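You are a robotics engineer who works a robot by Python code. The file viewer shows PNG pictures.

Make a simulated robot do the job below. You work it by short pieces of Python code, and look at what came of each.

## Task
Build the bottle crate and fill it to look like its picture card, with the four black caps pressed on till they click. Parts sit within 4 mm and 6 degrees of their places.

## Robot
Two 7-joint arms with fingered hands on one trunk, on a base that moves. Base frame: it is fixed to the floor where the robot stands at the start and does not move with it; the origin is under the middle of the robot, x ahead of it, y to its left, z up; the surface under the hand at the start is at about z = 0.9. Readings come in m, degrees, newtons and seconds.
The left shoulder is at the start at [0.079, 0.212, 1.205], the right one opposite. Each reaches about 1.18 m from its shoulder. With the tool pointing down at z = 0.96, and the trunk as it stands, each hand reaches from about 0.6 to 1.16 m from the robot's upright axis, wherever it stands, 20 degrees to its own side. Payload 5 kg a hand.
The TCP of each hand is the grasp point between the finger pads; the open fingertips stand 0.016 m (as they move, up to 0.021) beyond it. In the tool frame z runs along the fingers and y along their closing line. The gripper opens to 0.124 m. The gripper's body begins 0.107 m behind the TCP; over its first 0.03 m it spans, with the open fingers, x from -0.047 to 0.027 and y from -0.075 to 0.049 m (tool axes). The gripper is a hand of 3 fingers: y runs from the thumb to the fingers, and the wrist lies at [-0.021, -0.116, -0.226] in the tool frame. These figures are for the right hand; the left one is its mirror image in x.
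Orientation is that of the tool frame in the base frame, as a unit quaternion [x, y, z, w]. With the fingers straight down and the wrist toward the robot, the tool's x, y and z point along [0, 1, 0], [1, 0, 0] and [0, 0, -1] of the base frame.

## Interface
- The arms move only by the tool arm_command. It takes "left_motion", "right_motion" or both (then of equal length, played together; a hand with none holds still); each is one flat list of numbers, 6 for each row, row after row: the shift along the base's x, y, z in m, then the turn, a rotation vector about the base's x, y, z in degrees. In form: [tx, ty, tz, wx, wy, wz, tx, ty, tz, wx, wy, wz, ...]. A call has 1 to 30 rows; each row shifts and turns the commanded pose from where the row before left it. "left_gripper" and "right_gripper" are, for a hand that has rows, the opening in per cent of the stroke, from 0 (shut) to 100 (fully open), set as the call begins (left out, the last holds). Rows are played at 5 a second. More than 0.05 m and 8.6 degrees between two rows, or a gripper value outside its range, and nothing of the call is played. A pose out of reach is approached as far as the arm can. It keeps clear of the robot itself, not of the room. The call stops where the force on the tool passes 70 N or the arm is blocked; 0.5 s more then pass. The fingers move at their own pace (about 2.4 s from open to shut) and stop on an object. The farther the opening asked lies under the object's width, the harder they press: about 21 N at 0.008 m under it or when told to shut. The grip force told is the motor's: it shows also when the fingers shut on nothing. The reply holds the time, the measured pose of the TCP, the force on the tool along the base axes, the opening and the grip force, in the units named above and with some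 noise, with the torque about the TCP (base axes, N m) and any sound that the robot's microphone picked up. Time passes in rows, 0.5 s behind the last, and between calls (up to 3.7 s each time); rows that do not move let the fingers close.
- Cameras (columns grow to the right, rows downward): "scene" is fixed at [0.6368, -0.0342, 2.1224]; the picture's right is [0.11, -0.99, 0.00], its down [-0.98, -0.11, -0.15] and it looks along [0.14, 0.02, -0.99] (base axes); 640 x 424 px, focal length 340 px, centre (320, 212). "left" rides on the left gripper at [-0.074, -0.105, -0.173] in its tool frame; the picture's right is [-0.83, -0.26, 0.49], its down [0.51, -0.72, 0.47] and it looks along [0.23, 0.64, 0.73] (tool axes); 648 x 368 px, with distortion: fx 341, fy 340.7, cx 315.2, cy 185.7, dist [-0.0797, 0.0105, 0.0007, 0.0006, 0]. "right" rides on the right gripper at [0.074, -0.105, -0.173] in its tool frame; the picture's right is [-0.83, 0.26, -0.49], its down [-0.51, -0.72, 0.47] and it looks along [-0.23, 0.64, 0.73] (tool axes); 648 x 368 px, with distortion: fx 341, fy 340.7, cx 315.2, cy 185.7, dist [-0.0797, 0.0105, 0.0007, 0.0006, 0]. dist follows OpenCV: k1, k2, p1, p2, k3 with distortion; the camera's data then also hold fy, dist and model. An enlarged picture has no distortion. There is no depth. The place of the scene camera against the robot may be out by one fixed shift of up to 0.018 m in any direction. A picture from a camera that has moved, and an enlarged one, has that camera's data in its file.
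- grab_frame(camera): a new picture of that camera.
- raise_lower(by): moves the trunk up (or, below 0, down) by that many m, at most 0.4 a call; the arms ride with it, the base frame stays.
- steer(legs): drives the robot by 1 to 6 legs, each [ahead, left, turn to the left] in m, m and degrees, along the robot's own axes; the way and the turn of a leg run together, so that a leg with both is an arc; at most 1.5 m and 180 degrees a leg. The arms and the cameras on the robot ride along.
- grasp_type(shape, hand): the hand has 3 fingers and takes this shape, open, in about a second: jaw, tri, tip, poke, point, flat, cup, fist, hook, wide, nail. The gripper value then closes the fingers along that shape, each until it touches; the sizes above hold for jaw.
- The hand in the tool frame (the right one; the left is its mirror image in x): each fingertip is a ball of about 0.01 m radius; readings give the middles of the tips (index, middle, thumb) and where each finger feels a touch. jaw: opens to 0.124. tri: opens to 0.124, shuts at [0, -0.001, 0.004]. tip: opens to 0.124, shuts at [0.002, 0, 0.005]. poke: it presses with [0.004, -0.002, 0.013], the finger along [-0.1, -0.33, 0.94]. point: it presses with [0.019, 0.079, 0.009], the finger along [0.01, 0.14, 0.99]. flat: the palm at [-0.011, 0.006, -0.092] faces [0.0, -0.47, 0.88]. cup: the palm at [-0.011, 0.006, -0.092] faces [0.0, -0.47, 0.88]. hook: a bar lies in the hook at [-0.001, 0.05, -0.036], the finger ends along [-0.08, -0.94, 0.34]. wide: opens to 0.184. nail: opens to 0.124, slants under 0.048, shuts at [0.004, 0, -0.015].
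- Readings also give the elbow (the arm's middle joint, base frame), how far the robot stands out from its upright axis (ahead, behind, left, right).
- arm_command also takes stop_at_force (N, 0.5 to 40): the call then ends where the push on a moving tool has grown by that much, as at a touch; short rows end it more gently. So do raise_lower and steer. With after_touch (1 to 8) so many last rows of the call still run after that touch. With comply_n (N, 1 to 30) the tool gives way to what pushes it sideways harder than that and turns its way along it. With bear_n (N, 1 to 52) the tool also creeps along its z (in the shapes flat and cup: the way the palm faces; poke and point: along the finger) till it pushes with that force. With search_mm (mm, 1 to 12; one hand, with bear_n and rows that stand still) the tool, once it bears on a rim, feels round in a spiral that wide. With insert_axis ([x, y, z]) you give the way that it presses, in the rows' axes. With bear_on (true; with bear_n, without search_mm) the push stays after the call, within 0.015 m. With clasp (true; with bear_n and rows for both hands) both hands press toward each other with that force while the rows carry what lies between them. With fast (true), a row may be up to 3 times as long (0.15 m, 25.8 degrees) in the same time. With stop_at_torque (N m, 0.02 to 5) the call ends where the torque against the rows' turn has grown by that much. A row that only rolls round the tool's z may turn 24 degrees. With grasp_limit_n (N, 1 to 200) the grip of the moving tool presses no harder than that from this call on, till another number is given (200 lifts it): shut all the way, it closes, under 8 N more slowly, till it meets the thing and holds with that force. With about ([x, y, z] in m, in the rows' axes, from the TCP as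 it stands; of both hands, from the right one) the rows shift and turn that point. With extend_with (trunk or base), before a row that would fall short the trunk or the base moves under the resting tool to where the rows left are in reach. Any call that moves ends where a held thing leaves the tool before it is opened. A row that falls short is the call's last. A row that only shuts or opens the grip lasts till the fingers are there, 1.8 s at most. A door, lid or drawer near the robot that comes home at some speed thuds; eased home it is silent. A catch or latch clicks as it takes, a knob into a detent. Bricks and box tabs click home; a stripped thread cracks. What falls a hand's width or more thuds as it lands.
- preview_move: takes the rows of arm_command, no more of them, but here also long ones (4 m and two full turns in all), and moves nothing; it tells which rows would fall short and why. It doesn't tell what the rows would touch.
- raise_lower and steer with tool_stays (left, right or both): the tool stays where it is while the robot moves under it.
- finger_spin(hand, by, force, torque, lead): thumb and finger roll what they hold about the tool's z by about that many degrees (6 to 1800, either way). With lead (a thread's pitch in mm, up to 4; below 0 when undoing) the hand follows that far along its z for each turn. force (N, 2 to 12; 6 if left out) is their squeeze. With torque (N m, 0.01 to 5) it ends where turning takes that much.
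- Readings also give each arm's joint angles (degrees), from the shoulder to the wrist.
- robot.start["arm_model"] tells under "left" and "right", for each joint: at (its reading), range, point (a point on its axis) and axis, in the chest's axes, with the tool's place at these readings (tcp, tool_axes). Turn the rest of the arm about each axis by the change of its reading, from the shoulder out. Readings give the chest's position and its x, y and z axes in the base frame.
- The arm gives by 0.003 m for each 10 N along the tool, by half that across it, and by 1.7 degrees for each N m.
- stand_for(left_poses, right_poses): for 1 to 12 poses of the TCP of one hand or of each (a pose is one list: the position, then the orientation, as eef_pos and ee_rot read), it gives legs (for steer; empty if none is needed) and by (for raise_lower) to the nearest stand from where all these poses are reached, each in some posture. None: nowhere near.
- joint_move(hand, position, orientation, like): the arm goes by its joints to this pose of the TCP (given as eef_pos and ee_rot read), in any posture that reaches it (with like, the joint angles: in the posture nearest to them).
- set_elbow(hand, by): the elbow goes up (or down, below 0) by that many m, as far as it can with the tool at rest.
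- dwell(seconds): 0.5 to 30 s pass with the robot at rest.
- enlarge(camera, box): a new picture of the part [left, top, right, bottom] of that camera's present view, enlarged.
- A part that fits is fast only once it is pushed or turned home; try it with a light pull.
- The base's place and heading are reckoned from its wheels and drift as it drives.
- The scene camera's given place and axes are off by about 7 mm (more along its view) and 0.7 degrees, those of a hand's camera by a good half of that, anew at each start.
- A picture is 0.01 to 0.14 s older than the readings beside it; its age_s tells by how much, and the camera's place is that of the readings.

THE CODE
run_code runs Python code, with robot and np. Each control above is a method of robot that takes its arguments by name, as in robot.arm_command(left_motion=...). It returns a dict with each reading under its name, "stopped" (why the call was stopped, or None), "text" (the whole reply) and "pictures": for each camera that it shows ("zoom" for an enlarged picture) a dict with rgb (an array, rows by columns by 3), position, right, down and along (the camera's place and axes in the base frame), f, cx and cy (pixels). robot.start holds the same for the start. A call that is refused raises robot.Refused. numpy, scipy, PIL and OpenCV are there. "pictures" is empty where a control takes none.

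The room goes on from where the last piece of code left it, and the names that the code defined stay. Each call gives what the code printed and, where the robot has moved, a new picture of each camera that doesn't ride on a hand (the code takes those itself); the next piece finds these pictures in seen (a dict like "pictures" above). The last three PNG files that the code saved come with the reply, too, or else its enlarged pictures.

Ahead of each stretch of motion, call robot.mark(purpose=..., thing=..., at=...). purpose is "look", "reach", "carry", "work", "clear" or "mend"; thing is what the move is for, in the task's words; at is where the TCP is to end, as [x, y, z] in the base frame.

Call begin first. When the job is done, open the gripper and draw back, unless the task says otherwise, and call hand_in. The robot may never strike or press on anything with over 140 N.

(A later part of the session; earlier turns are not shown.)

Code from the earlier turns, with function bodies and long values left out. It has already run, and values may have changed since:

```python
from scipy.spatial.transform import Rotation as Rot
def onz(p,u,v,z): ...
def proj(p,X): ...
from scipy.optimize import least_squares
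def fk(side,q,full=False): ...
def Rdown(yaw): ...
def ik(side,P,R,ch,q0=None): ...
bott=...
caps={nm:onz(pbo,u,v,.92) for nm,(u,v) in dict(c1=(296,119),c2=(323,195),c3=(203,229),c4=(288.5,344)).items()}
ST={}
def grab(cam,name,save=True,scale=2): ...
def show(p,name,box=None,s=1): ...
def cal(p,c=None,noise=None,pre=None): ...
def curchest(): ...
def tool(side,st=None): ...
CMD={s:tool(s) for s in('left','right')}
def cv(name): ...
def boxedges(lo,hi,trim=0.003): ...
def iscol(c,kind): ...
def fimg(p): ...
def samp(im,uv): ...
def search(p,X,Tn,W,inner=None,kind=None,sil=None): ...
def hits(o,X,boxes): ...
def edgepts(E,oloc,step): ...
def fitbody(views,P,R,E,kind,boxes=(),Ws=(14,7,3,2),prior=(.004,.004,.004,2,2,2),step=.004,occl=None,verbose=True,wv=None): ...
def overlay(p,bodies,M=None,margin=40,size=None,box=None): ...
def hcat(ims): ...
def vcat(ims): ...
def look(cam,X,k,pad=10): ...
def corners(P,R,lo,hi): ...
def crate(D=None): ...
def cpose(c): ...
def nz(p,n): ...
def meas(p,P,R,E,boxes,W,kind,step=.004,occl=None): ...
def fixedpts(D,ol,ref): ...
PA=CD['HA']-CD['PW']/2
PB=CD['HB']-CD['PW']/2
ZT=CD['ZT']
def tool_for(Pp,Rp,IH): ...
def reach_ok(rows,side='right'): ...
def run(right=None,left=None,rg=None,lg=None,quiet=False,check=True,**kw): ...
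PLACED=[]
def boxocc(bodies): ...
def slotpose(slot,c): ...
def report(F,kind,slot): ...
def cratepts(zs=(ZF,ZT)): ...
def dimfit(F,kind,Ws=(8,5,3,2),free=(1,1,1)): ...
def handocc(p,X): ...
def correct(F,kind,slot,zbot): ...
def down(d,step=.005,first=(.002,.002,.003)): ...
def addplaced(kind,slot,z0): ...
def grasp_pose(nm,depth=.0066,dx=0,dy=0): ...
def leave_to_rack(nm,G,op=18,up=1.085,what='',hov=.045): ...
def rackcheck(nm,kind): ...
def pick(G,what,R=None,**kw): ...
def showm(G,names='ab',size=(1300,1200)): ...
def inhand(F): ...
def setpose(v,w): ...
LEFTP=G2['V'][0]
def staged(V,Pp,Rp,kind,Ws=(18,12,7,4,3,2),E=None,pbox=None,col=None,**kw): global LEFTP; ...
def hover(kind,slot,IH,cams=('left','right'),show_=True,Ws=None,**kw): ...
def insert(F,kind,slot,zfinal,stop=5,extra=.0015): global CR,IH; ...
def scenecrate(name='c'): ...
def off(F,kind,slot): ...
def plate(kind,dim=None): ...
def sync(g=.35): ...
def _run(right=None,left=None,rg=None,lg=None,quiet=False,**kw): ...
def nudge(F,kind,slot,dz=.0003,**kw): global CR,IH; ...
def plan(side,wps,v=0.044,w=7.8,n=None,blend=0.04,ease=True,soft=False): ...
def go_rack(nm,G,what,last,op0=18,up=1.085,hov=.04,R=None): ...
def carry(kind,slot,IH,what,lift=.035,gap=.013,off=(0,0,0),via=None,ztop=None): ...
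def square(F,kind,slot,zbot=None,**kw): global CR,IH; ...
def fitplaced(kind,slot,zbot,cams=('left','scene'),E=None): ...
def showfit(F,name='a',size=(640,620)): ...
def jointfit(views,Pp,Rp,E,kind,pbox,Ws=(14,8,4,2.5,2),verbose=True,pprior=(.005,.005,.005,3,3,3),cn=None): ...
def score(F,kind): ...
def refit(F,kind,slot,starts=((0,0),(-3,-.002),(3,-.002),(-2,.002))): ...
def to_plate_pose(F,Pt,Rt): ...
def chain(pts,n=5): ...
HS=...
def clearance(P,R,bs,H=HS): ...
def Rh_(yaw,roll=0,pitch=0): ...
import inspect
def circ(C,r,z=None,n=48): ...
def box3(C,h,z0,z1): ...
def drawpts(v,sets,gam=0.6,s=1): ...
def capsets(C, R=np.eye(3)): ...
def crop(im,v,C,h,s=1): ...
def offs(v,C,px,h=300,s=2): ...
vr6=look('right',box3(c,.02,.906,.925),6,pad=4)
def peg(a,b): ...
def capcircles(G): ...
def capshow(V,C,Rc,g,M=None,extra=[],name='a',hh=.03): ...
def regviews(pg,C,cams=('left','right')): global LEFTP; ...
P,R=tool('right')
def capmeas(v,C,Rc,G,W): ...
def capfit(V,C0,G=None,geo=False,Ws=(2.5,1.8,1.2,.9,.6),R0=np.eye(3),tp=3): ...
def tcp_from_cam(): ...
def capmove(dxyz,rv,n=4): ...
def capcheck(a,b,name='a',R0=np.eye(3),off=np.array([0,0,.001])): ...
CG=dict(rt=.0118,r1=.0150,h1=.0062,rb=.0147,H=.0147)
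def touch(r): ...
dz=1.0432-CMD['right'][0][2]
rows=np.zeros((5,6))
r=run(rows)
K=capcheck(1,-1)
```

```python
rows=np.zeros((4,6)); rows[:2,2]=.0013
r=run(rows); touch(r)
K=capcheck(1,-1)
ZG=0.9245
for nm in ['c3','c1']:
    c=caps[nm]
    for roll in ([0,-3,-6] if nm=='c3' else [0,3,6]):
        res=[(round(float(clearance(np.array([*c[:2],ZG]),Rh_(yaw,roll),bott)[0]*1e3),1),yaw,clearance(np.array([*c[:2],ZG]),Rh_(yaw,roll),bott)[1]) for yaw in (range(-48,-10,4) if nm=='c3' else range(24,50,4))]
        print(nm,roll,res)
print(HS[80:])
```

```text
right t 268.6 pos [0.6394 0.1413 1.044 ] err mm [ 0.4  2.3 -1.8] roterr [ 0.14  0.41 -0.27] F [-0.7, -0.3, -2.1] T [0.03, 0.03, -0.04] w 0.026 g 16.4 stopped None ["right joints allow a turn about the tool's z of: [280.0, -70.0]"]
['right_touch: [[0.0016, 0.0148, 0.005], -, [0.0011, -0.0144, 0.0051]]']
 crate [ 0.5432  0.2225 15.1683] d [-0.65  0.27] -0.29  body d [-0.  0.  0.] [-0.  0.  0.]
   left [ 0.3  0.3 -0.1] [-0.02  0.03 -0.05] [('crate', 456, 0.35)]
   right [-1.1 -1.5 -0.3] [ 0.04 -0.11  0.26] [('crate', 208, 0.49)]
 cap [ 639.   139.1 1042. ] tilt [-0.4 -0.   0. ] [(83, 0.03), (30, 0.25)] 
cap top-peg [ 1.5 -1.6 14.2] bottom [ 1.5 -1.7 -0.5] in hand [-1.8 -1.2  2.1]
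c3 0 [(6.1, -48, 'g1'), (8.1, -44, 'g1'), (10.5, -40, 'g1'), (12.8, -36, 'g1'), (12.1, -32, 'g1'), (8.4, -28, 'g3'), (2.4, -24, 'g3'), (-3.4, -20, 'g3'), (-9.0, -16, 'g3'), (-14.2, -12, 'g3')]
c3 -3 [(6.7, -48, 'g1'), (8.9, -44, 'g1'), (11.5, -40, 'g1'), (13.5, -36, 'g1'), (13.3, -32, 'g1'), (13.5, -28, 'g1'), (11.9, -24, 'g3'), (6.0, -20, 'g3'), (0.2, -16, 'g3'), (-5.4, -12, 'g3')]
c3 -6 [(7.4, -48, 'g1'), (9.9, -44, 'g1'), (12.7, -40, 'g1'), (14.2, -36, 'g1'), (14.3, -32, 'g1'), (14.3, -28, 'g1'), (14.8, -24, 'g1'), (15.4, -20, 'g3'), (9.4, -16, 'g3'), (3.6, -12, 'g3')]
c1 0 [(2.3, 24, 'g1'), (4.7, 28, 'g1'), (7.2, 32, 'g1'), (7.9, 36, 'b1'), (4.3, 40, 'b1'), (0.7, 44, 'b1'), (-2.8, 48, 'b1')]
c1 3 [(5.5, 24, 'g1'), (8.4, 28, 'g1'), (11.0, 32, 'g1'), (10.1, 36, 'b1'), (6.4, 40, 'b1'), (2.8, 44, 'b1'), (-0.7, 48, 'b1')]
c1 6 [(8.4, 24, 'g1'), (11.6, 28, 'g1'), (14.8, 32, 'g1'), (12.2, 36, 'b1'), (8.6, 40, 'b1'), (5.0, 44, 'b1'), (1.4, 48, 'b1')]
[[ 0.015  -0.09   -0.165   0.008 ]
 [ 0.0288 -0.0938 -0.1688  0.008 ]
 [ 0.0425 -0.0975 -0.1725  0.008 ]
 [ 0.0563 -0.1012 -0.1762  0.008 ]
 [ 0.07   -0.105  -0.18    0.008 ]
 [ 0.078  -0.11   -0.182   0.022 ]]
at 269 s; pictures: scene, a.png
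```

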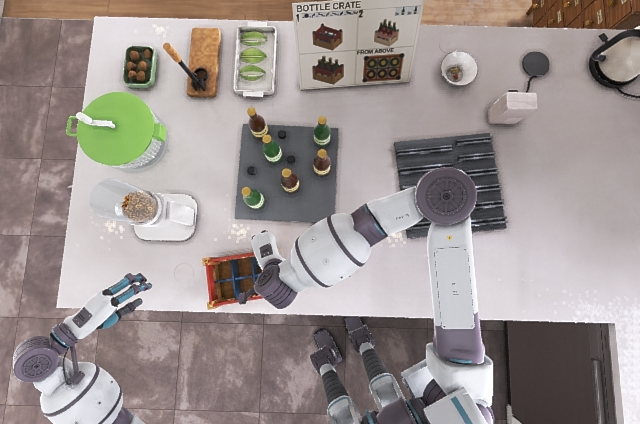

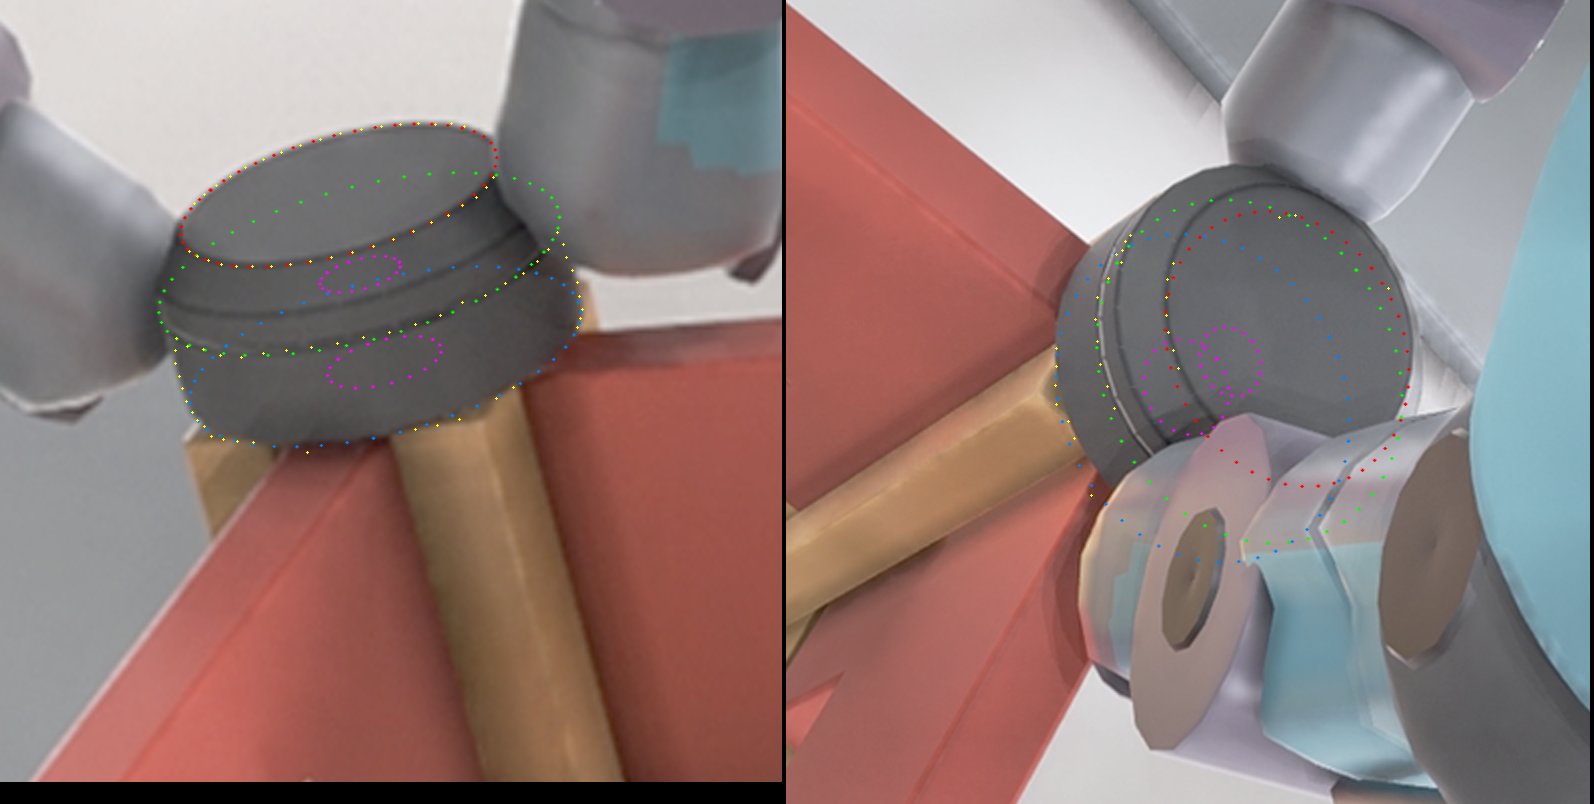

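```python
CR=K['A']['c'].copy(); print(CR)
def addcap(a,b):
    PLACED.append((np.array([a*PA-.014,b*PB-.014,ZT]),np.array([a*PA+.014,b*PB+.014,ZT+.0147])))
print(PLACED[-1], cpose(CR)[0])
addcap(1,-1)
# mat corners from the scene picture
ps=cal(grab('scene','sc',save=False)|{'cam':'scene'})
for u,v in [(243,124),(338,128),(235.5,218.5),(197,215),(197,192),(197,241),(166,135)]: print((u,v),onz(ps,u,v,0.908))
def best(c,bs,yaws=range(-70,80,4),rolls=(0,)):
    return max((float(clearance(np.array([*c[:2],ZG]),Rh_(y,ro),bs)[0]),y,ro) for y in yaws for ro in rolls)
for nm,new in [('g1',(0.985,0.37)),('g1',(1.0,0.34)),('g1',(0.80,0.03)),('g1',(0.79,0.10)),('b3',(0.80,0.03))]:
    bs=dict(bott); bs[nm]=np.array([*new,1.092])
    print(nm,new,[(k,np.round(best(caps[k],bs),3).tolist()) for k in('c3','c1','c2')])
bs=dict(bott); bs['g1']=np.array([0.99,0.36,1.092])
for k in ('c3','c1','c2'): print(k,[(y,round(float(clearance(np.array([*caps[k][:2],ZG]),Rh_(y),bs)[0]*1e3))) for y in range(-76,110,8)])
```

```text
[ 0.5432  0.2225 15.1683]
(array([-0.0625,  0.1   ,  0.9586]), array([0.0625, 0.1072, 1.0266])) [0.5432 0.2225 0.    ]
(243, 124) [1.0994 0.324  0.908 ]
(338, 128) [ 1.1246 -0.0327  0.908 ]
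(235.5, 218.5) [0.7421 0.2989 0.908 ]
(197, 215) [0.7388 0.4392 0.908 ]
(197, 192) [0.8225 0.4531 0.908 ]
(197, 241) [0.646  0.4238 0.908 ]
(166, 135) [1.0238 0.604  0.908 ]
g1 (0.985, 0.37) [('c3', [0.042, -50.0, 0.0]), ('c1', [0.03, -2.0, 0.0]), ('c2', [0.032, -66.0, 0.0])]
g1 (1.0, 0.34) [('c3', [0.05, -58.0, 0.0]), ('c1', [0.03, -2.0, 0.0]), ('c2', [0.032, -66.0, 0.0])]
g1 (0.8, 0.03) [('c3', [0.056, -70.0, 0.0]), ('c1', [0.03, -2.0, 0.0]), ('c2', [0.032, -66.0, 0.0])]
g1 (0.79, 0.1) [('c3', [0.056, -70.0, 0.0]), ('c1', [0.03, -2.0, 0.0]), ('c2', [0.032, -66.0, 0.0])]
b3 (0.8, 0.03) [('c3', [0.016, 74.0, 0.0]), ('c1', [0.009, 34.0, 0.0]), ('c2', [0.018, -6.0, 0.0])]
c3 [(-76, 2), (-68, 17), (-60, 33), (-52, 45), (-44, 33), (-36, 21), (-28, 8), (-20, -3), (-12, -14), (-4, -22), (4, -26), (12, -24), (20, -17), (28, -7), (36, -7), (44, -7), (52, -10), (60, -7), (68, 1), (76, 5), (84, 12), (92, 19), (100, 2), (108, -8)]
c1 [(-76, -15), (-68, -11), (-60, -7), (-52, -2), (-44, 3), (-36, 8), (-28, 14), (-20, 19), (-12, 24), (-4, 29), (4, 29), (12, 28), (20, 22), (28, 15), (36, 8), (44, 1), (52, -6), (60, -12), (68, -14), (76, -14), (84, -14), (92, -12), (100, -7), (108, -9)]
c2 [(-76, 10), (-68, 27), (-60, 30), (-52, 19), (-44, 8), (-36, -4), (-28, -16), (-20, -26), (-12, -34), (-4, -36), (4, -31), (12, -25), (20, -14), (28, -8), (36, -7), (44, -3), (52, -13), (60, -21), (68, -24), (76, -21), (84, -14), (92, -5), (100, -7), (108, -8)]
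at 269 s; pictures: none, as the robot has not moved
```

```python
P0,R0=CMD['right']
robot.mark(purpose='clear',thing='black cap',at=[float(P0[0]),float(P0[1]),float(P0[2]+.01)])
rows=np.zeros((2,6)); rows[0,2]=-.001
r=run(rows,rg=40,quiet=True)
g=bott['g1']
robot.mark(purpose='reach',thing='green bottle',at=[float(g[0]),float(g[1]),1.083])
P0,R0=CMD['right']
rows=plan('right',[(P0+[0,0,.05],R0),(np.array([0.73,0.15,1.15]),Rdown(18)),(np.array([0.95,0.183,1.155]),Rdown(-8)),(np.array([g[0],g[1],1.122]),Rdown(-10))],soft=True)
print(len(rows))
r=run(rows)
vr=look('right',box3(g,.03,1.04,1.11),4); vl=setpose(look('left',box3(g,.05,1.03,1.16),6),LEFTP)
def botsets(g): return [(circ(g,.014,1.095),(255,0,0)),(circ(g,.014,1.088),(0,0,255)),(circ(g,.029,.908),(255,0,255))]
show(hcat([drawpts(v,botsets(g),gam=1) for v in (vl,vr)]),'a')
```

```text
14
right t 273.5 pos [0.9874 0.1921 1.1197] err mm [-0.8  3.2 -2.3] roterr [ 0.03  0.32 -0.23] F [-0.4, -0.1, 0.5] T [0.01, 0.01, 0.02] w 0.0495 g 0.0 stopped None ["right joints allow a turn about the tool's z of: [80.0, -70.0]"]
at 274 s; pictures: scene, a.png
```

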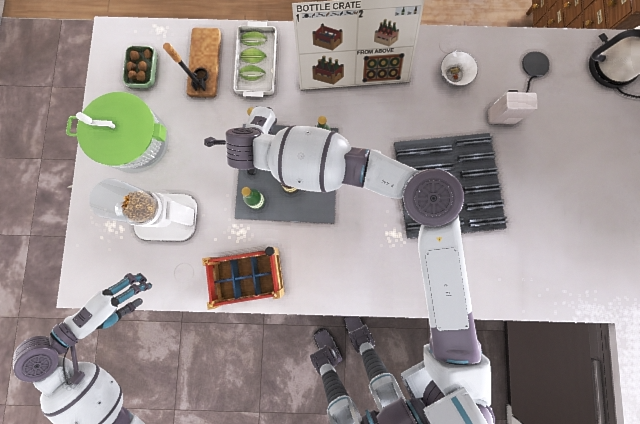

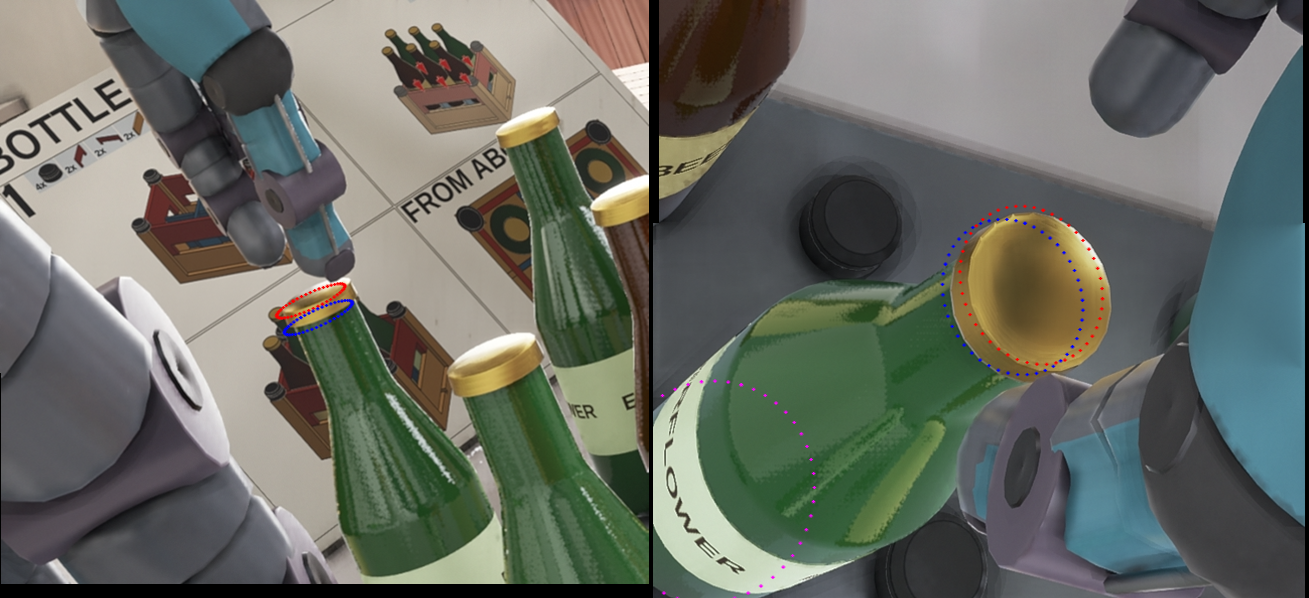

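```python
P0,R0=CMD['right']
rows=plan('right',[(P0+[0,-.0045,-.018],R0),(P0+[0,-.0045,-.038],R0)],v=0.012,blend=.01)
rows=np.vstack([rows,np.zeros((1,6))])
r=run(rows)
vr=look('right',box3(g,.03,1.04,1.11),4)
show(drawpts(vr,botsets(g),gam=1),'a')
```

```text
right t 275.0 pos [0.9872 0.1857 1.0829] err mm [-1.   1.3 -1.1] roterr [ 0.19  0.31 -0.14] F [0.0, 0.4, 0.7] T [0.0, 0.0, -0.04] w 0.0495 g 0.1 stopped None ["right joints allow a turn about the tool's z of: [80.0, -70.0]"]
at 275 s; pictures: scene, a.png
```

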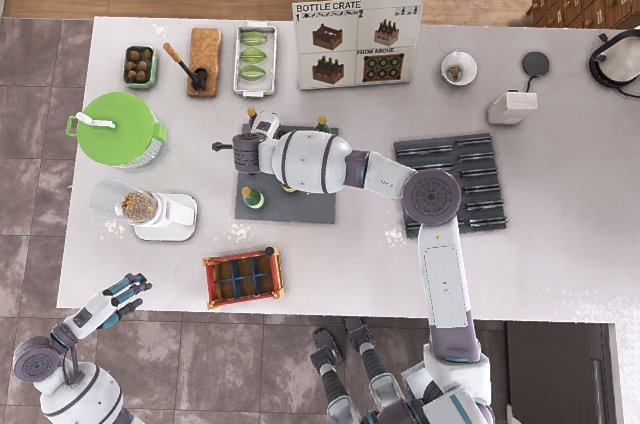

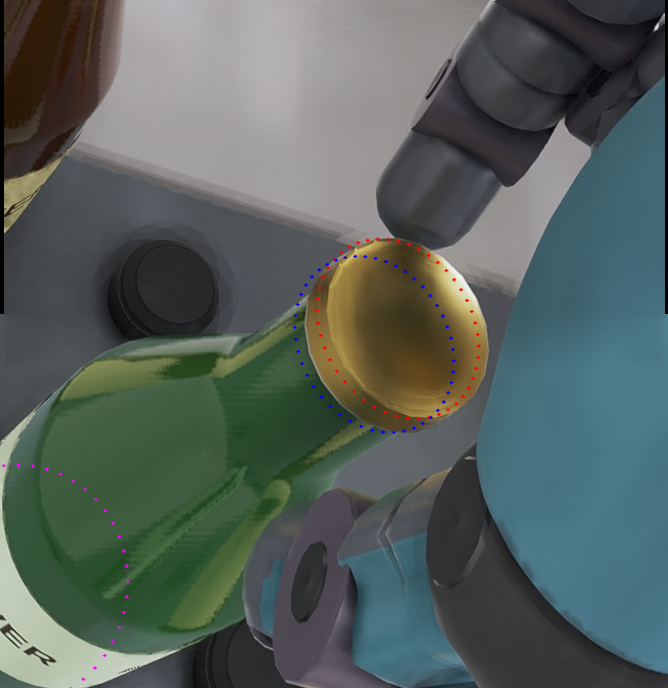

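```python
r=run(np.zeros((2,6)),rg=11); touch(r)
P0,R0=CMD['right']
assert 0.018<r['right_width']<0.03
robot.mark(purpose='carry',thing='green bottle (aside, it blocks the black caps)',at=[0.987,0.36,float(P0[2]-.008)])
rows=plan('right',[(P0+[0,0,.012],R0)],v=.006,n=3)
r=run(rows); touch(r)
vr=look('right',box3(g,.04,.95,1.11),3)
show(drawpts(vr,[],gam=1),'a')
```

```text
right t 277.3 pos [0.9878 0.1842 1.0818] err mm [-0.4 -0.2 -2.2] roterr [ 0.01  0.16 -0.14] F [-0.4, 0.7, 0.2] T [-0.02, -0.04, 0.02] w 0.0244 g 21.0 stopped None ["right joints allow a turn about the tool's z of: [80.0, -70.0]"]
['right_touch: [[0.0035, 0.012, 0.0045], -, [0.0011, -0.0136, 0.0025]]']
right t 278.4 pos [0.9898 0.1852 1.0952] err mm [ 1.6  0.8 -0.8] roterr [ 0.03  0.32 -0.14] F [0.2, -0.6, -5.2] T [0.0, -0.01, -0.04] w 0.0243 g 20.6 stopped None ["right joints allow a turn about the tool's z of: [80.0, -70.0]"]
['right_touch: [[0.0026, 0.0116, 0.0035], -, [0.0013, -0.0133, 0.0024]]']
at 278 s; pictures: scene, a.png
```

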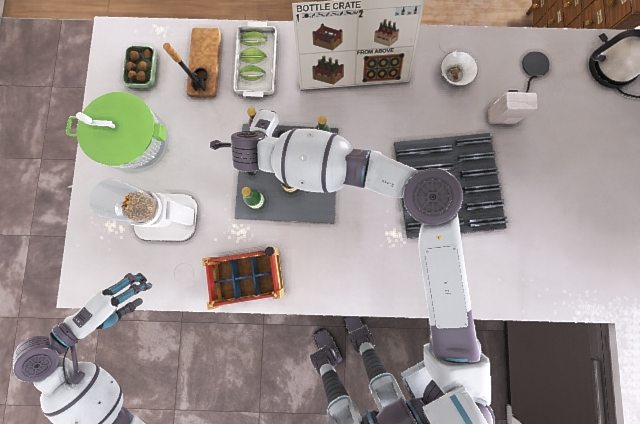

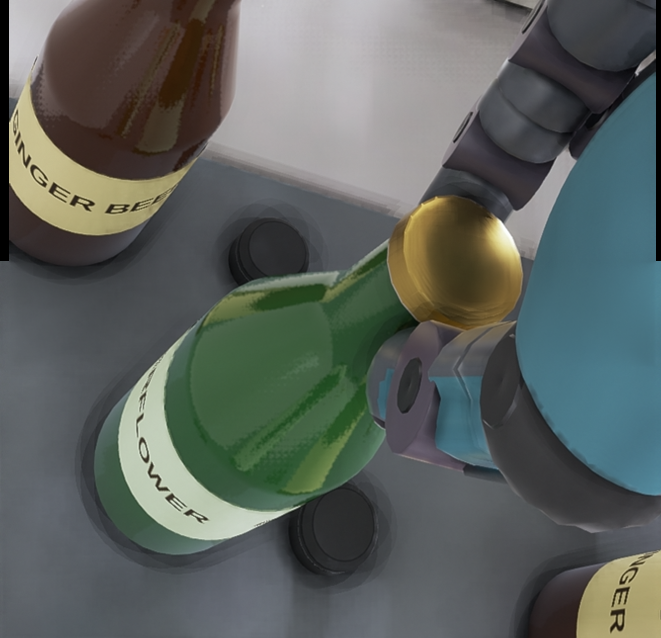

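```python
P0,R0=CMD['right']
rows=plan('right',[(np.array([0.987,0.21,1.108]),Rdown(-13)),(np.array([0.986,0.33,1.106]),Rdown(-27)),(np.array([0.987,0.358,1.088]),Rdown(-30))],v=.022,soft=True)
print(len(rows))
r=run(rows); touch(r)
P,R=tool('right')
vr=look('right',box3(P,.04,.90,1.11),3)
show(drawpts(vr,[(circ(P,.029,P[2]-.175),(255,0,255))],gam=1),'a')
```

```text
13
PREVIEW: right hand would fall short: row 11 (row 11: the arm is stretched; short by 0.005 m and 0.0 degrees; the last pose is in reach with the trunk moved by -0.05 m; with extend_with the robot looks for a place from which the rows are in reach)
right fingertips at the last pose, as now bent (base frame): [[1.004, 0.352, 1.083], [0.978, 0.349, 1.158], [0.969, 0.37, 1.085]]
Traceback (most recent call last):
  File "code116", line 4, in <module>
    r=run(rows); touch(r)
  File "code30", line 12, in run
    if not reach_ok(right): raise RuntimeError('not in reach')
                            ^^^^^^^^^^^^^^^^^^^^^^^^^^^^^^^^^^
RuntimeError: not in reach
at 278 s; pictures: scene
```

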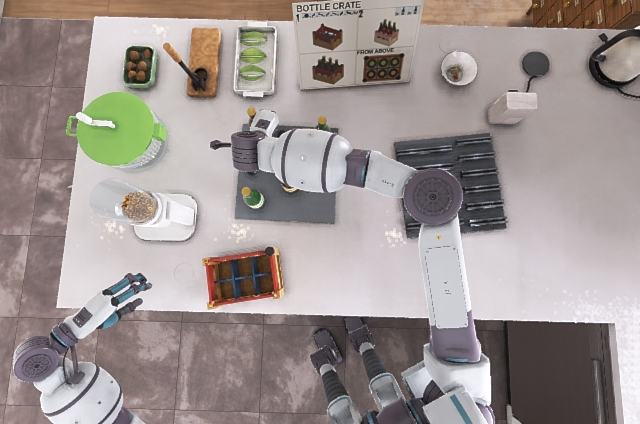

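```python
P0,R0=CMD['right']
rows=plan('right',[(np.array([0.987,0.21,1.108]),Rdown(-10)),(np.array([0.986,0.33,1.106]),Rdown(-10)),(np.array([0.987,0.356,1.088]),Rdown(-10))],v=.022,soft=True)
print(len(rows))
r=run(rows); touch(r)
P,R=tool('right')
vr=look('right',box3(P,.04,.90,1.11),3)
show(drawpts(vr,[(circ(P,.029,P[2]-.175),(255,0,255))],gam=1),'a')
```

```text
13
right t 281.4 pos [0.9865 0.3583 1.0874] err mm [-0.5  2.3 -0.6] roterr [ 0.18  0.15 -0.23] F [-0.2, 0.7, -4.8] T [-0.02, 0.01, -0.03] w 0.0235 g 21.1 stopped None ["right joints allow a turn about the tool's z of: [10.0, -70.0]"]
['right_touch: [[0.0033, 0.0114, 0.0049], -, [0.0016, -0.0128, 0.0029]]']
at 281 s; pictures: scene, a.png
```

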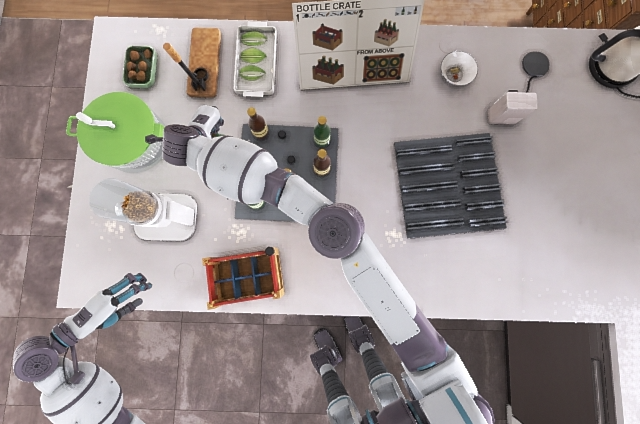

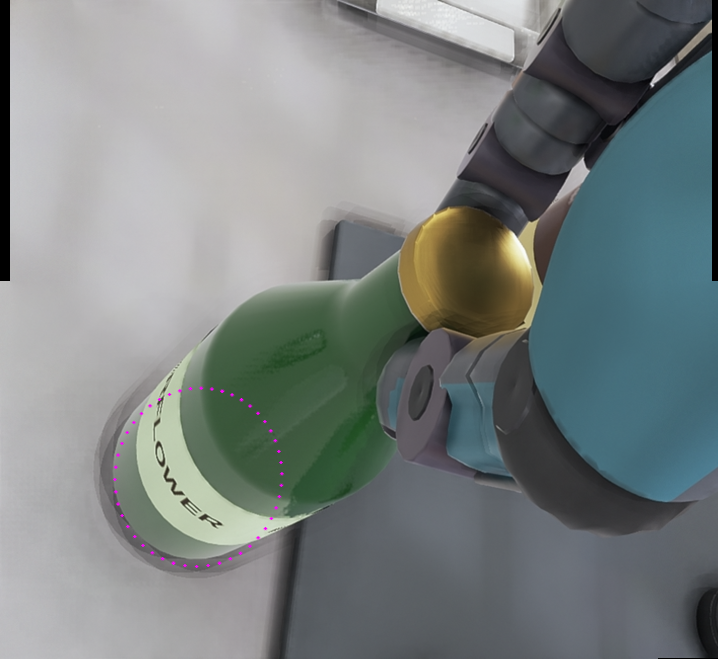

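```python
rows=np.array([[0,0,-.004,0,0,0]]*2+[[0,0,-.002,0,0,0]]*6)
r=run(rows,stop_at_force=4.5); touch(r)
```

```text
right t 283.4 pos [0.9879 0.3563 1.074 ] err mm [0.9 0.3 0.5] roterr [ 0.34  0.13 -0.23] F [-0.4, 0.0, -0.5] T [0.0, -0.01, 0.0] w 0.0237 g 20.9 stopped stopped in row 8 (right hand): the force on the tool changed by as much as was asked; the commanded pose now lies on the row's line, as far along as the tool got ["right joints allow a turn about the tool's z of: [10.0, -70.0]", "stopped in row 8 (right hand): the force on the tool changed by as much as was asked; the commanded pose now lies on the row's line, as far along as the tool got"]
['right_touch: [[0.0035, 0.012, 0.005], -, [0.002, -0.0128, 0.0032]]']
at 283 s; pictures: scene
```

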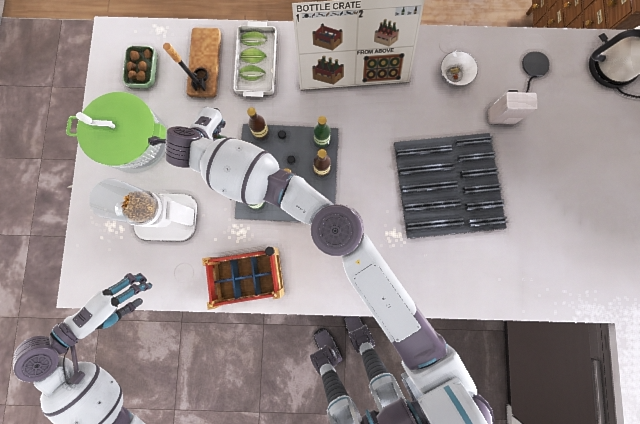

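```python
P,R=tool('right')
bott['g1']=np.array([*(P+R@np.array([.0027,-.0004,0]))[:2],1.084])
print(bott['g1'],ST['right_elbow'],ST['right_joint angles'])
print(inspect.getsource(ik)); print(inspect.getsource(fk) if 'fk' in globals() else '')
print(robot.start['arm_model']['right'])
```

```text
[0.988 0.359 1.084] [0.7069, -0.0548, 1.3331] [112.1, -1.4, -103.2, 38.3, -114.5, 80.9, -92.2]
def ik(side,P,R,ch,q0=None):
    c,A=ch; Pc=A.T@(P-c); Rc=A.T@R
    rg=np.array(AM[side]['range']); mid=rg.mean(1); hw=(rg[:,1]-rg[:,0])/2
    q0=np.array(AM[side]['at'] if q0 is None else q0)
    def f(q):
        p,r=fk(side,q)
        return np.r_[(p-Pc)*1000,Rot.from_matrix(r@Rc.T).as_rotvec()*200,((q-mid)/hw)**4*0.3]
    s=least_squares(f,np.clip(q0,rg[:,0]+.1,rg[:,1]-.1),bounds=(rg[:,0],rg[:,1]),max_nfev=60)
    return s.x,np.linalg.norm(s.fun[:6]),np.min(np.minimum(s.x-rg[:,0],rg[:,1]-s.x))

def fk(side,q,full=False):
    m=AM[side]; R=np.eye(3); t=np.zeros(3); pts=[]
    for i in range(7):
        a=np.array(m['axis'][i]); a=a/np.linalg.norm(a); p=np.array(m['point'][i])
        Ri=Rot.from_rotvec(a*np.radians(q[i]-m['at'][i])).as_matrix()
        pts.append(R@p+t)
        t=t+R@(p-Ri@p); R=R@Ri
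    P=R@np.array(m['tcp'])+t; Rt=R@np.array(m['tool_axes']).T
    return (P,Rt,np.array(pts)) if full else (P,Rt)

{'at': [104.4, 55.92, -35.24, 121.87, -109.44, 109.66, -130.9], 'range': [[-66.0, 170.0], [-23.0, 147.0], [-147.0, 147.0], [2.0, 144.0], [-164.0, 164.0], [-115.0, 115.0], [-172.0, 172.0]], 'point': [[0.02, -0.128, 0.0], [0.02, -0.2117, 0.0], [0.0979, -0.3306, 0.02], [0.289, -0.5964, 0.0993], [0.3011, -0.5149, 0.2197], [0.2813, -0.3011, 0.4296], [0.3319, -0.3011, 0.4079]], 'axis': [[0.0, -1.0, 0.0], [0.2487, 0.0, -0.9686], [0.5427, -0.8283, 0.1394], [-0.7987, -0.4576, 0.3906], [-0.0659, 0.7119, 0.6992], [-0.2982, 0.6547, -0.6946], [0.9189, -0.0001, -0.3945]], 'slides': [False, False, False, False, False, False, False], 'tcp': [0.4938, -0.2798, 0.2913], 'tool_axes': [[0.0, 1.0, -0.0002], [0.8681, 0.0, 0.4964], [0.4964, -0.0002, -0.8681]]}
at 283 s; pictures: none, as the robot has not moved
```

```python
def armpts(q):
    c,A=curchest(); P,R,pts=fk('right',q,True); return pts@A.T+c
q=np.array(ST['right_joint angles']); pts=armpts(q); print(pts.round(3), P+R@np.array([-.021,-.116,-.226]))
def simq(q,P0,R0,rows):
    c,A=curchest(); out=[]; P,R=P0.copy(),R0.copy(); q=np.array(q,float)
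    for row in rows:
        P=P+row[:3]; R=Rot.from_rotvec(np.radians(row[3:])).as_matrix()@R
        Pc=A.T@(P-c); Rc=A.T@R; q0=q.copy()
        def f(q):
            p,r_=fk('right',q); return np.r_[(p-Pc)*1000,Rot.from_matrix(r_@Rc.T).as_rotvec()*200,(q-q0)*.02]
        q=least_squares(f,q0,max_nfev=20).x; out.append((P.copy(),R.copy(),q.copy()))
    return out
def forearm_clear(q,bs,el=None):
    pts=armpts(q); w=pts[5]; e=pts[3] if el is None else np.array(el); L=np.linalg.norm(e-w); u=(e-w)/L
    H=np.array([[*(w+u*s),r_] for s,r_ in [(0,.05),(.04,.055),(.08,.066),(.12,.072),(.16,.072),(.2,.06),(.25,.05),(.3,.05),(.4,.06)]])
    return clearance(np.zeros(3),np.eye(3),bs,H)[:2]
def checkpath(rows,bs=None,every=1):
    bs=bott if bs is None else bs
    S=simq(ST['right_joint angles'],*CMD['right'],rows)
    for i,(P,R,q) in enumerate(S):
        if i%every and i!=len(S)-1: continue
        a=clearance(P,R,bs); b=forearm_clear(q,bs); print(i,P.round(3),'hand',round(a[0]*1e3),a[1],'forearm',round(b[0]*1e3),b[1],'elbow',armpts(q)[3].round(2),q.round())
c=caps['c3']; P0,R0=CMD['right']
rows=plan('right',[(P0+[0,0,.052],R0),(np.array([0.95,0.30,1.128]),Rdown(-22)),(np.array([c[0],c[1],1.07]),Rdown(-38)),(np.array([c[0],c[1],0.957]),Rdown(-42))],v=.035,soft=True,blend=.025)
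checkpath(np.vstack([rows,[[0,0,-.0325,0,0,0]]]))
```

```text
[[ 0.289 -0.289  1.318]
 [ 0.335 -0.359  1.318]
 [ 0.452 -0.276  1.326]
 [ 0.706 -0.054  1.336]
 [ 0.782  0.07   1.33 ]
 [ 0.871  0.355  1.3  ]
 [ 0.904  0.35   1.256]] [0.8705 0.3549 1.3003]
0 [0.987 0.356 1.087] hand 9 g1 forearm 153 g3 elbow [ 0.71 -0.06  1.34] [ 113.   -1. -103.   39. -114.   82.  -93.]
1 [0.986 0.354 1.112] hand 11 g1 forearm 175 g3 elbow [ 0.71 -0.06  1.36] [ 115.   -1. -103.   40. -114.   83.  -93.]
2 [0.972 0.333 1.127] hand 24 g1 forearm 190 g3 elbow [ 0.72 -0.08  1.37] [ 116.    2. -103.   47. -113.   88.  -86.]
3 [0.954 0.306 1.125] hand 44 g1 forearm 190 g3 elbow [ 0.74 -0.1   1.38] [ 117.    6. -103.   54. -113.   94.  -77.]
4 [0.939 0.286 1.106] hand 62 g1 forearm 174 g3 elbow [ 0.74 -0.11  1.37] [ 116.    7. -103.   58. -112.   98.  -69.]
5 [0.927 0.271 1.08 ] hand 71 b1 forearm 152 g3 elbow [ 0.75 -0.11  1.36] [ 115.    7. -103.   59. -111.  101.  -61.]
6 [0.922 0.264 1.049] hand 69 g3 forearm 124 g3 elbow [ 0.75 -0.11  1.34] [ 113.    7. -103.   60. -111.  102.  -57.]
7 [0.922 0.264 1.017] hand 61 g3 forearm 94 g3 elbow [ 0.74 -0.11  1.32] [ 110.    6. -104.   58. -112.  100.  -55.]
8 [0.922 0.264 0.99 ] hand 47 g3 forearm 70 g3 elbow [ 0.74 -0.1   1.31] [ 109.    6. -105.   57. -112.   99.  -54.]
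9 [0.922 0.264 0.973] hand 39 g3 forearm 54 g3 elbow [ 0.74 -0.1   1.3 ] [ 107.    5. -105.   56. -112.   99.  -54.]
10 [0.922 0.264 0.962] hand 37 g3 forearm 44 g3 elbow [ 0.74 -0.1   1.29] [ 107.    5. -105.   55. -113.   98.  -53.]
11 [0.922 0.264 0.957] hand 37 g3 forearm 40 g3 elbow [ 0.74 -0.1   1.29] [ 106.    5. -105.   55. -113.   98.  -53.]
12 [0.922 0.264 0.957] hand 37 g3 forearm 40 g3 elbow [ 0.74 -0.1   1.29] [ 106.    5. -105.   55. -113.   98.  -53.]
13 [0.922 0.264 0.924] hand 30 g3 forearm 10 g3 elbow [ 0.73 -0.09  1.27] [ 104.    4. -106.   53. -114.   96.  -53.]
at 283 s; pictures: none, as the robot has not moved
```

```python
robot.mark(purpose='clear',thing='green bottle',at=[float(P0[0]),float(P0[1]),float(P0[2]+.05)])
r=run(np.zeros((3,6)),rg=39,quiet=True); print(r['right_width'])
robot.mark(purpose='reach',thing='black cap',at=[float(c[0]),float(c[1]),ZG])
r=run(rows); print(r['right_elbow'],r['right_joint angles'])
print(forearm_clear(r['right_joint angles'],bott))
vr=look('right',box3(c,.03,.906,.95),4)
vl=setpose(look('left',box3(bott['g3'],.12,1.0,1.25),3),LEFTP)
c_=np.array([*c[:2],.9232])
show(hcat([drawpts(vl,[],gam=1),drawpts(vr,capsets(c_))]),'a')
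```

```text
0.05
right t 288.7 pos [0.9218 0.2657 0.9561] err mm [-0.2  1.4 -0.9] roterr [ 0.36  0.04 -0.35] F [0.5, 0.0, 0.2] T [0.0, 0.01, -0.03] w 0.0498 g 0.1 stopped None ["right joints allow a turn about the tool's z of: [30.0, -110.0]"]
[0.7352, -0.093, 1.2864] [106.3, 4.4, -105.5, 54.1, -112.4, 97.8, -53.1]
(np.float64(0.03946988865744627), 'g3')
at 289 s; pictures: scene, a.png
```

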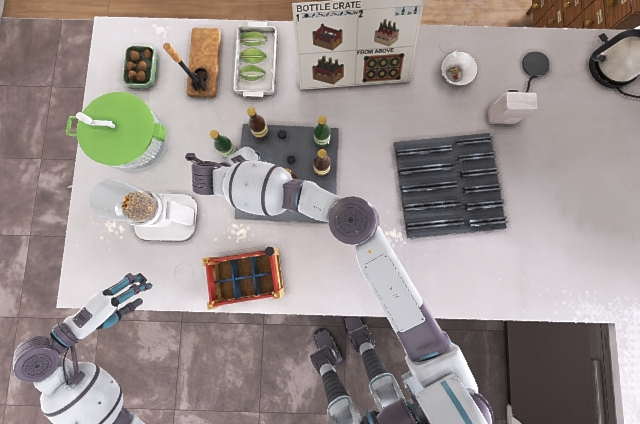

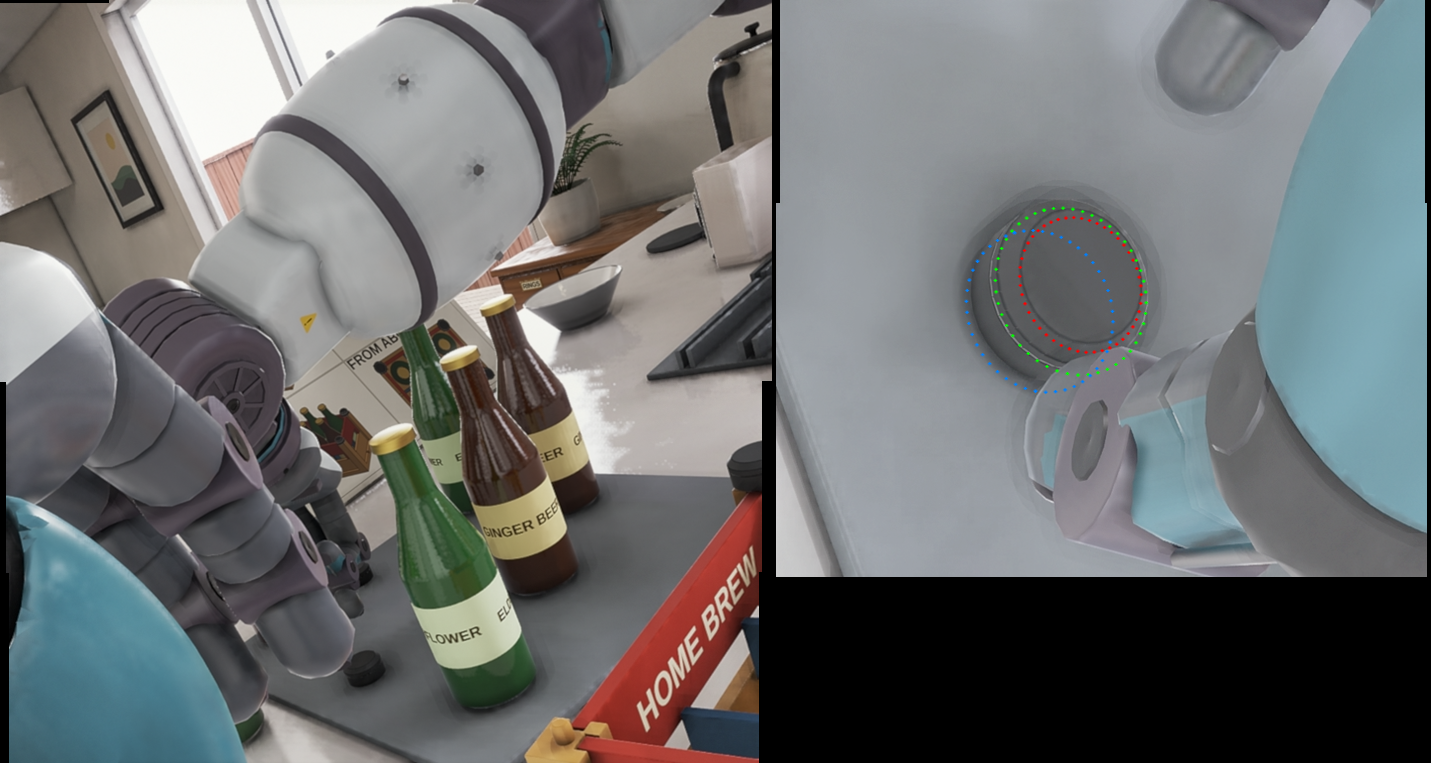

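```python
def capxy(v,c,z=0.9238):
    C=np.array([c[0],c[1],z]); x=np.zeros(2)
    for W in (2.5,1.8,1.2,.8,.6):
        m=[e for e in capmeas(v,C+[*x,0],np.eye(3),CG,W) if e[0]=='top']; a=np.array([e[1] for e in m])
        def f(x): return np.sum((proj(v,C+[*x,0]+np.c_[np.cos(a),np.sin(a),0*a]*CG['rt'])-np.array([e[2] for e in m]))*np.array([e[3] for e in m]),1)/m[0][4]
        s=least_squares(f,x,x_scale=1e-3,loss='cauchy',f_scale=max(.12,W/3)); x=s.x
    print(' n',len(m),'res',np.median(np.abs(s.fun)).round(2)); return C+[*x,0]
print('c4 ref',capxy(vr6,caps['c4']))
C=capxy(vr,c); P,R=tool('right'); print(C,(R.T@(C-P)*1e3).round(1),(C-CMD['right'][0])*1e3)
show(crop(drawpts(vr,capsets(C)[:1],s=2),vr,C,300,2),'a')
```

```text
n 48 res 0.19
c4 ref [0.7959 0.1438 0.9238]
 n 47 res 0.12
[0.9233 0.2639 0.9238] [-0.4  2.5 32.3] [  1.3114  -0.3227 -33.2   ]
at 289 s; pictures: a.png
```

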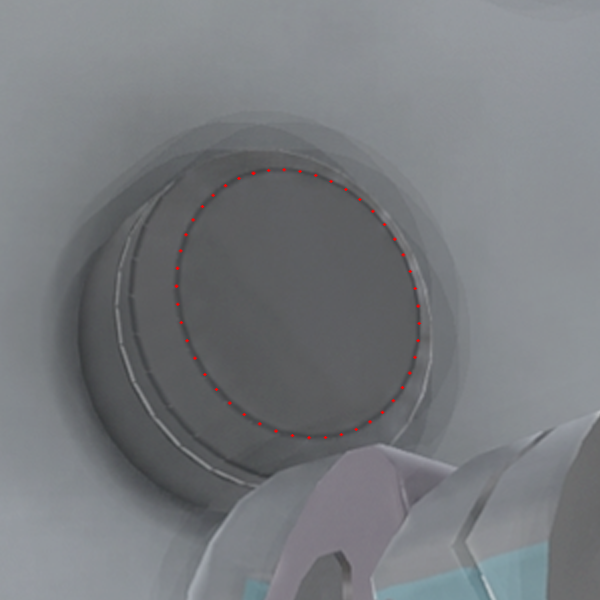

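```python
def capgrab(d=np.zeros(2)):
    z=CMD['right'][0][2]-0.9222; n=6
    rows=np.zeros((n+2,6)); rows[:,2]=-np.r_[np.full(n,(z-.004)/n),.002,.002]; rows[:3,:2]=d/3
    r=run(rows,stop_at_force=2.5)
    r=run(np.zeros((2,6)),rg=16); touch(r); return r
r=capgrab(np.array([.0003,-.0004]))
vr=look('right',box3(c,.03,.906,.93),4)
show(drawpts(vr,[],s=1),'a')
```

```text
right t 291.1 pos [0.9226 0.2656 0.9255] err mm [0.3 1.7 0.5] roterr [ 0.26 -0.01 -0.35] F [0.1, 0.7, 1.5] T [-0.01, -0.06, -0.04] w 0.0473 g 0.0 stopped stopped in row 8 (right hand): the force on the tool changed by as much as was asked; the commanded pose now lies on the row's line, as far along as the tool got ["right joints allow a turn about the tool's z of: [30.0, -110.0]", "stopped in row 8 (right hand): the force on the tool changed by as much as was asked; the commanded pose now lies on the row's line, as far along as the tool got"]
right t 292.6 pos [0.922  0.2658 0.9252] err mm [-0.3  1.9  0.2] roterr [ 0.26 -0.01 -0.35] F [0.8, 0.7, 2.3] T [-0.02, -0.03, 0.0] w 0.024 g 13.8 stopped None ["right joints allow a turn about the tool's z of: [30.0, -110.0]"]
['right_touch: [[0.0012, 0.0141, 0.007], -, [-0.0008, -0.0148, 0.0056]]']
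at 293 s; pictures: scene, a.png
```

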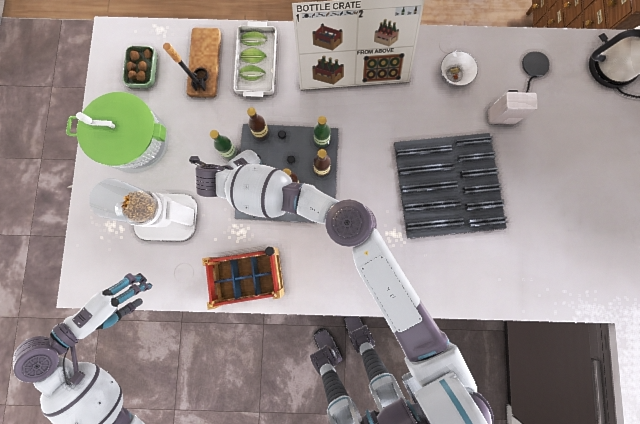

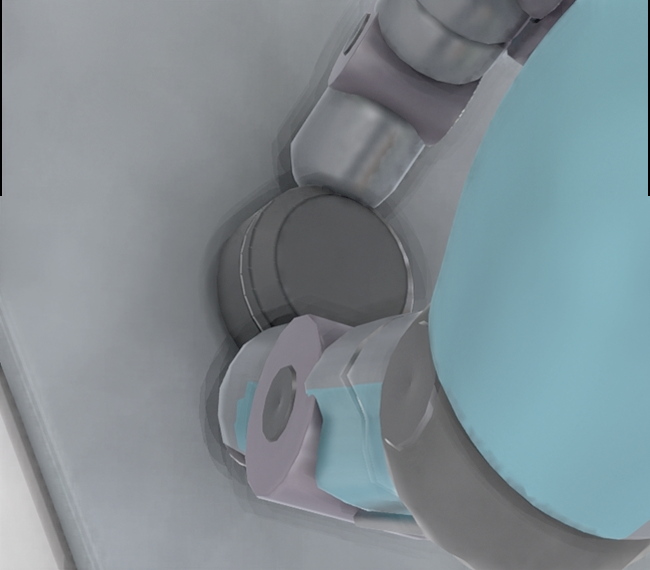

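```python
r=run(np.array([[0,0,-.002,0,0,0],[0,0,0,0,0,0]])); touch(r); print(r['right_fingertips'])
vr=look('right',box3(c,.03,.906,.93),4)
show(drawpts(vr,[],s=1),'a')
```

```text
right t 293.6 pos [0.9225 0.2657 0.925 ] err mm [0.2 1.8 2. ] roterr [ 0.26 -0.01 -0.35] F [-0.8, -0.3, 4.6] T [-0.09, -0.05, 0.01] w 0.0246 g 13.9 stopped None ["right joints allow a turn about the tool's z of: [30.0, -110.0]"]
['right_touch: [[0.0024, 0.0147, 0.0077], -, [-0.0008, -0.0174, 0.005]]']
[[0.0013, 0.0185, 0.0053], [-0.0121, -0.0022, -0.0706], [0.0002, -0.0248, 0.0033]]
at 294 s; pictures: scene, a.png
```

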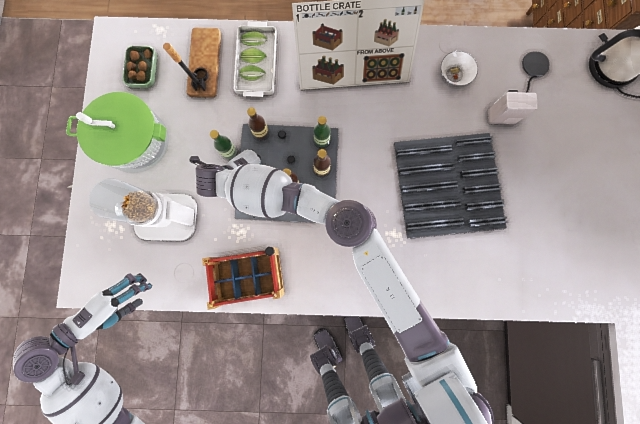

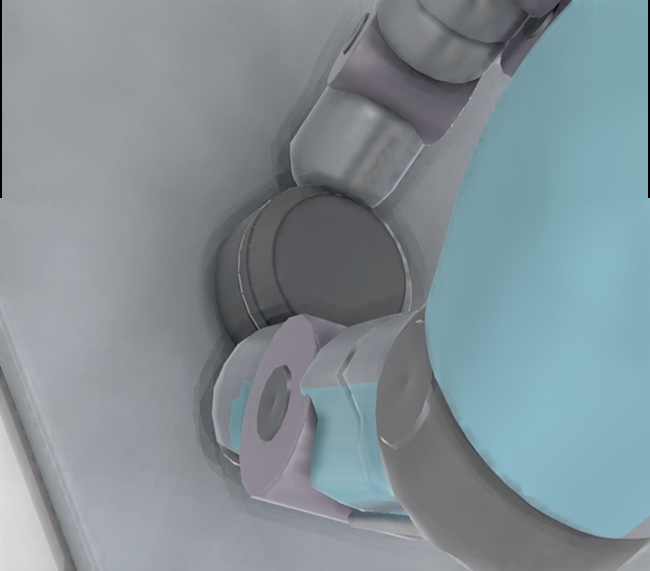

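```python
pg=peg(1,1)
robot.mark(purpose='carry',thing='black cap',at=[float(pg[0]),float(pg[1]),ZT+0.0165])
r=run(np.array([[0,0,.003,0,0,0],[0,0,.004,0,0,0],[0,0,.005,0,0,0]])); touch(r); print(r['right_fingertips'])
vr=look('right',box3(c,.03,.906,.94),4)
P,R=tool('right')
C,Rc,g,M=capfit([vr],P+R@np.array([0.001,0,.0]),tp=8); print((R.T@(C-P)*1e3).round(1))
capshow([vr],C,Rc,g,M)
```

```text
right t 294.7 pos [0.922  0.2646 0.9353] err mm [-0.3  0.7  0.3] roterr [ 0.36  0.04 -0.35] F [-0.2, 0.1, 0.1] T [-0.02, -0.01, 0.02] w 0.024 g 4.6 stopped None ["right joints allow a turn about the tool's z of: [30.0, -110.0]"]
['right_touch: [[0.0, 0.0134, 0.0059], -, [0.0005, -0.0171, 0.0052]]']
[[0.0017, 0.02, 0.0051], [-0.0121, -0.003, -0.0705], [0.001, -0.025, 0.0036]]
 cap [920.1 264.9 934.4] tilt [-1.3 -0.1  0. ] [(55, 0.08)] 
[-1.  -1.7  0.9]
at 295 s; pictures: scene, a.png
```

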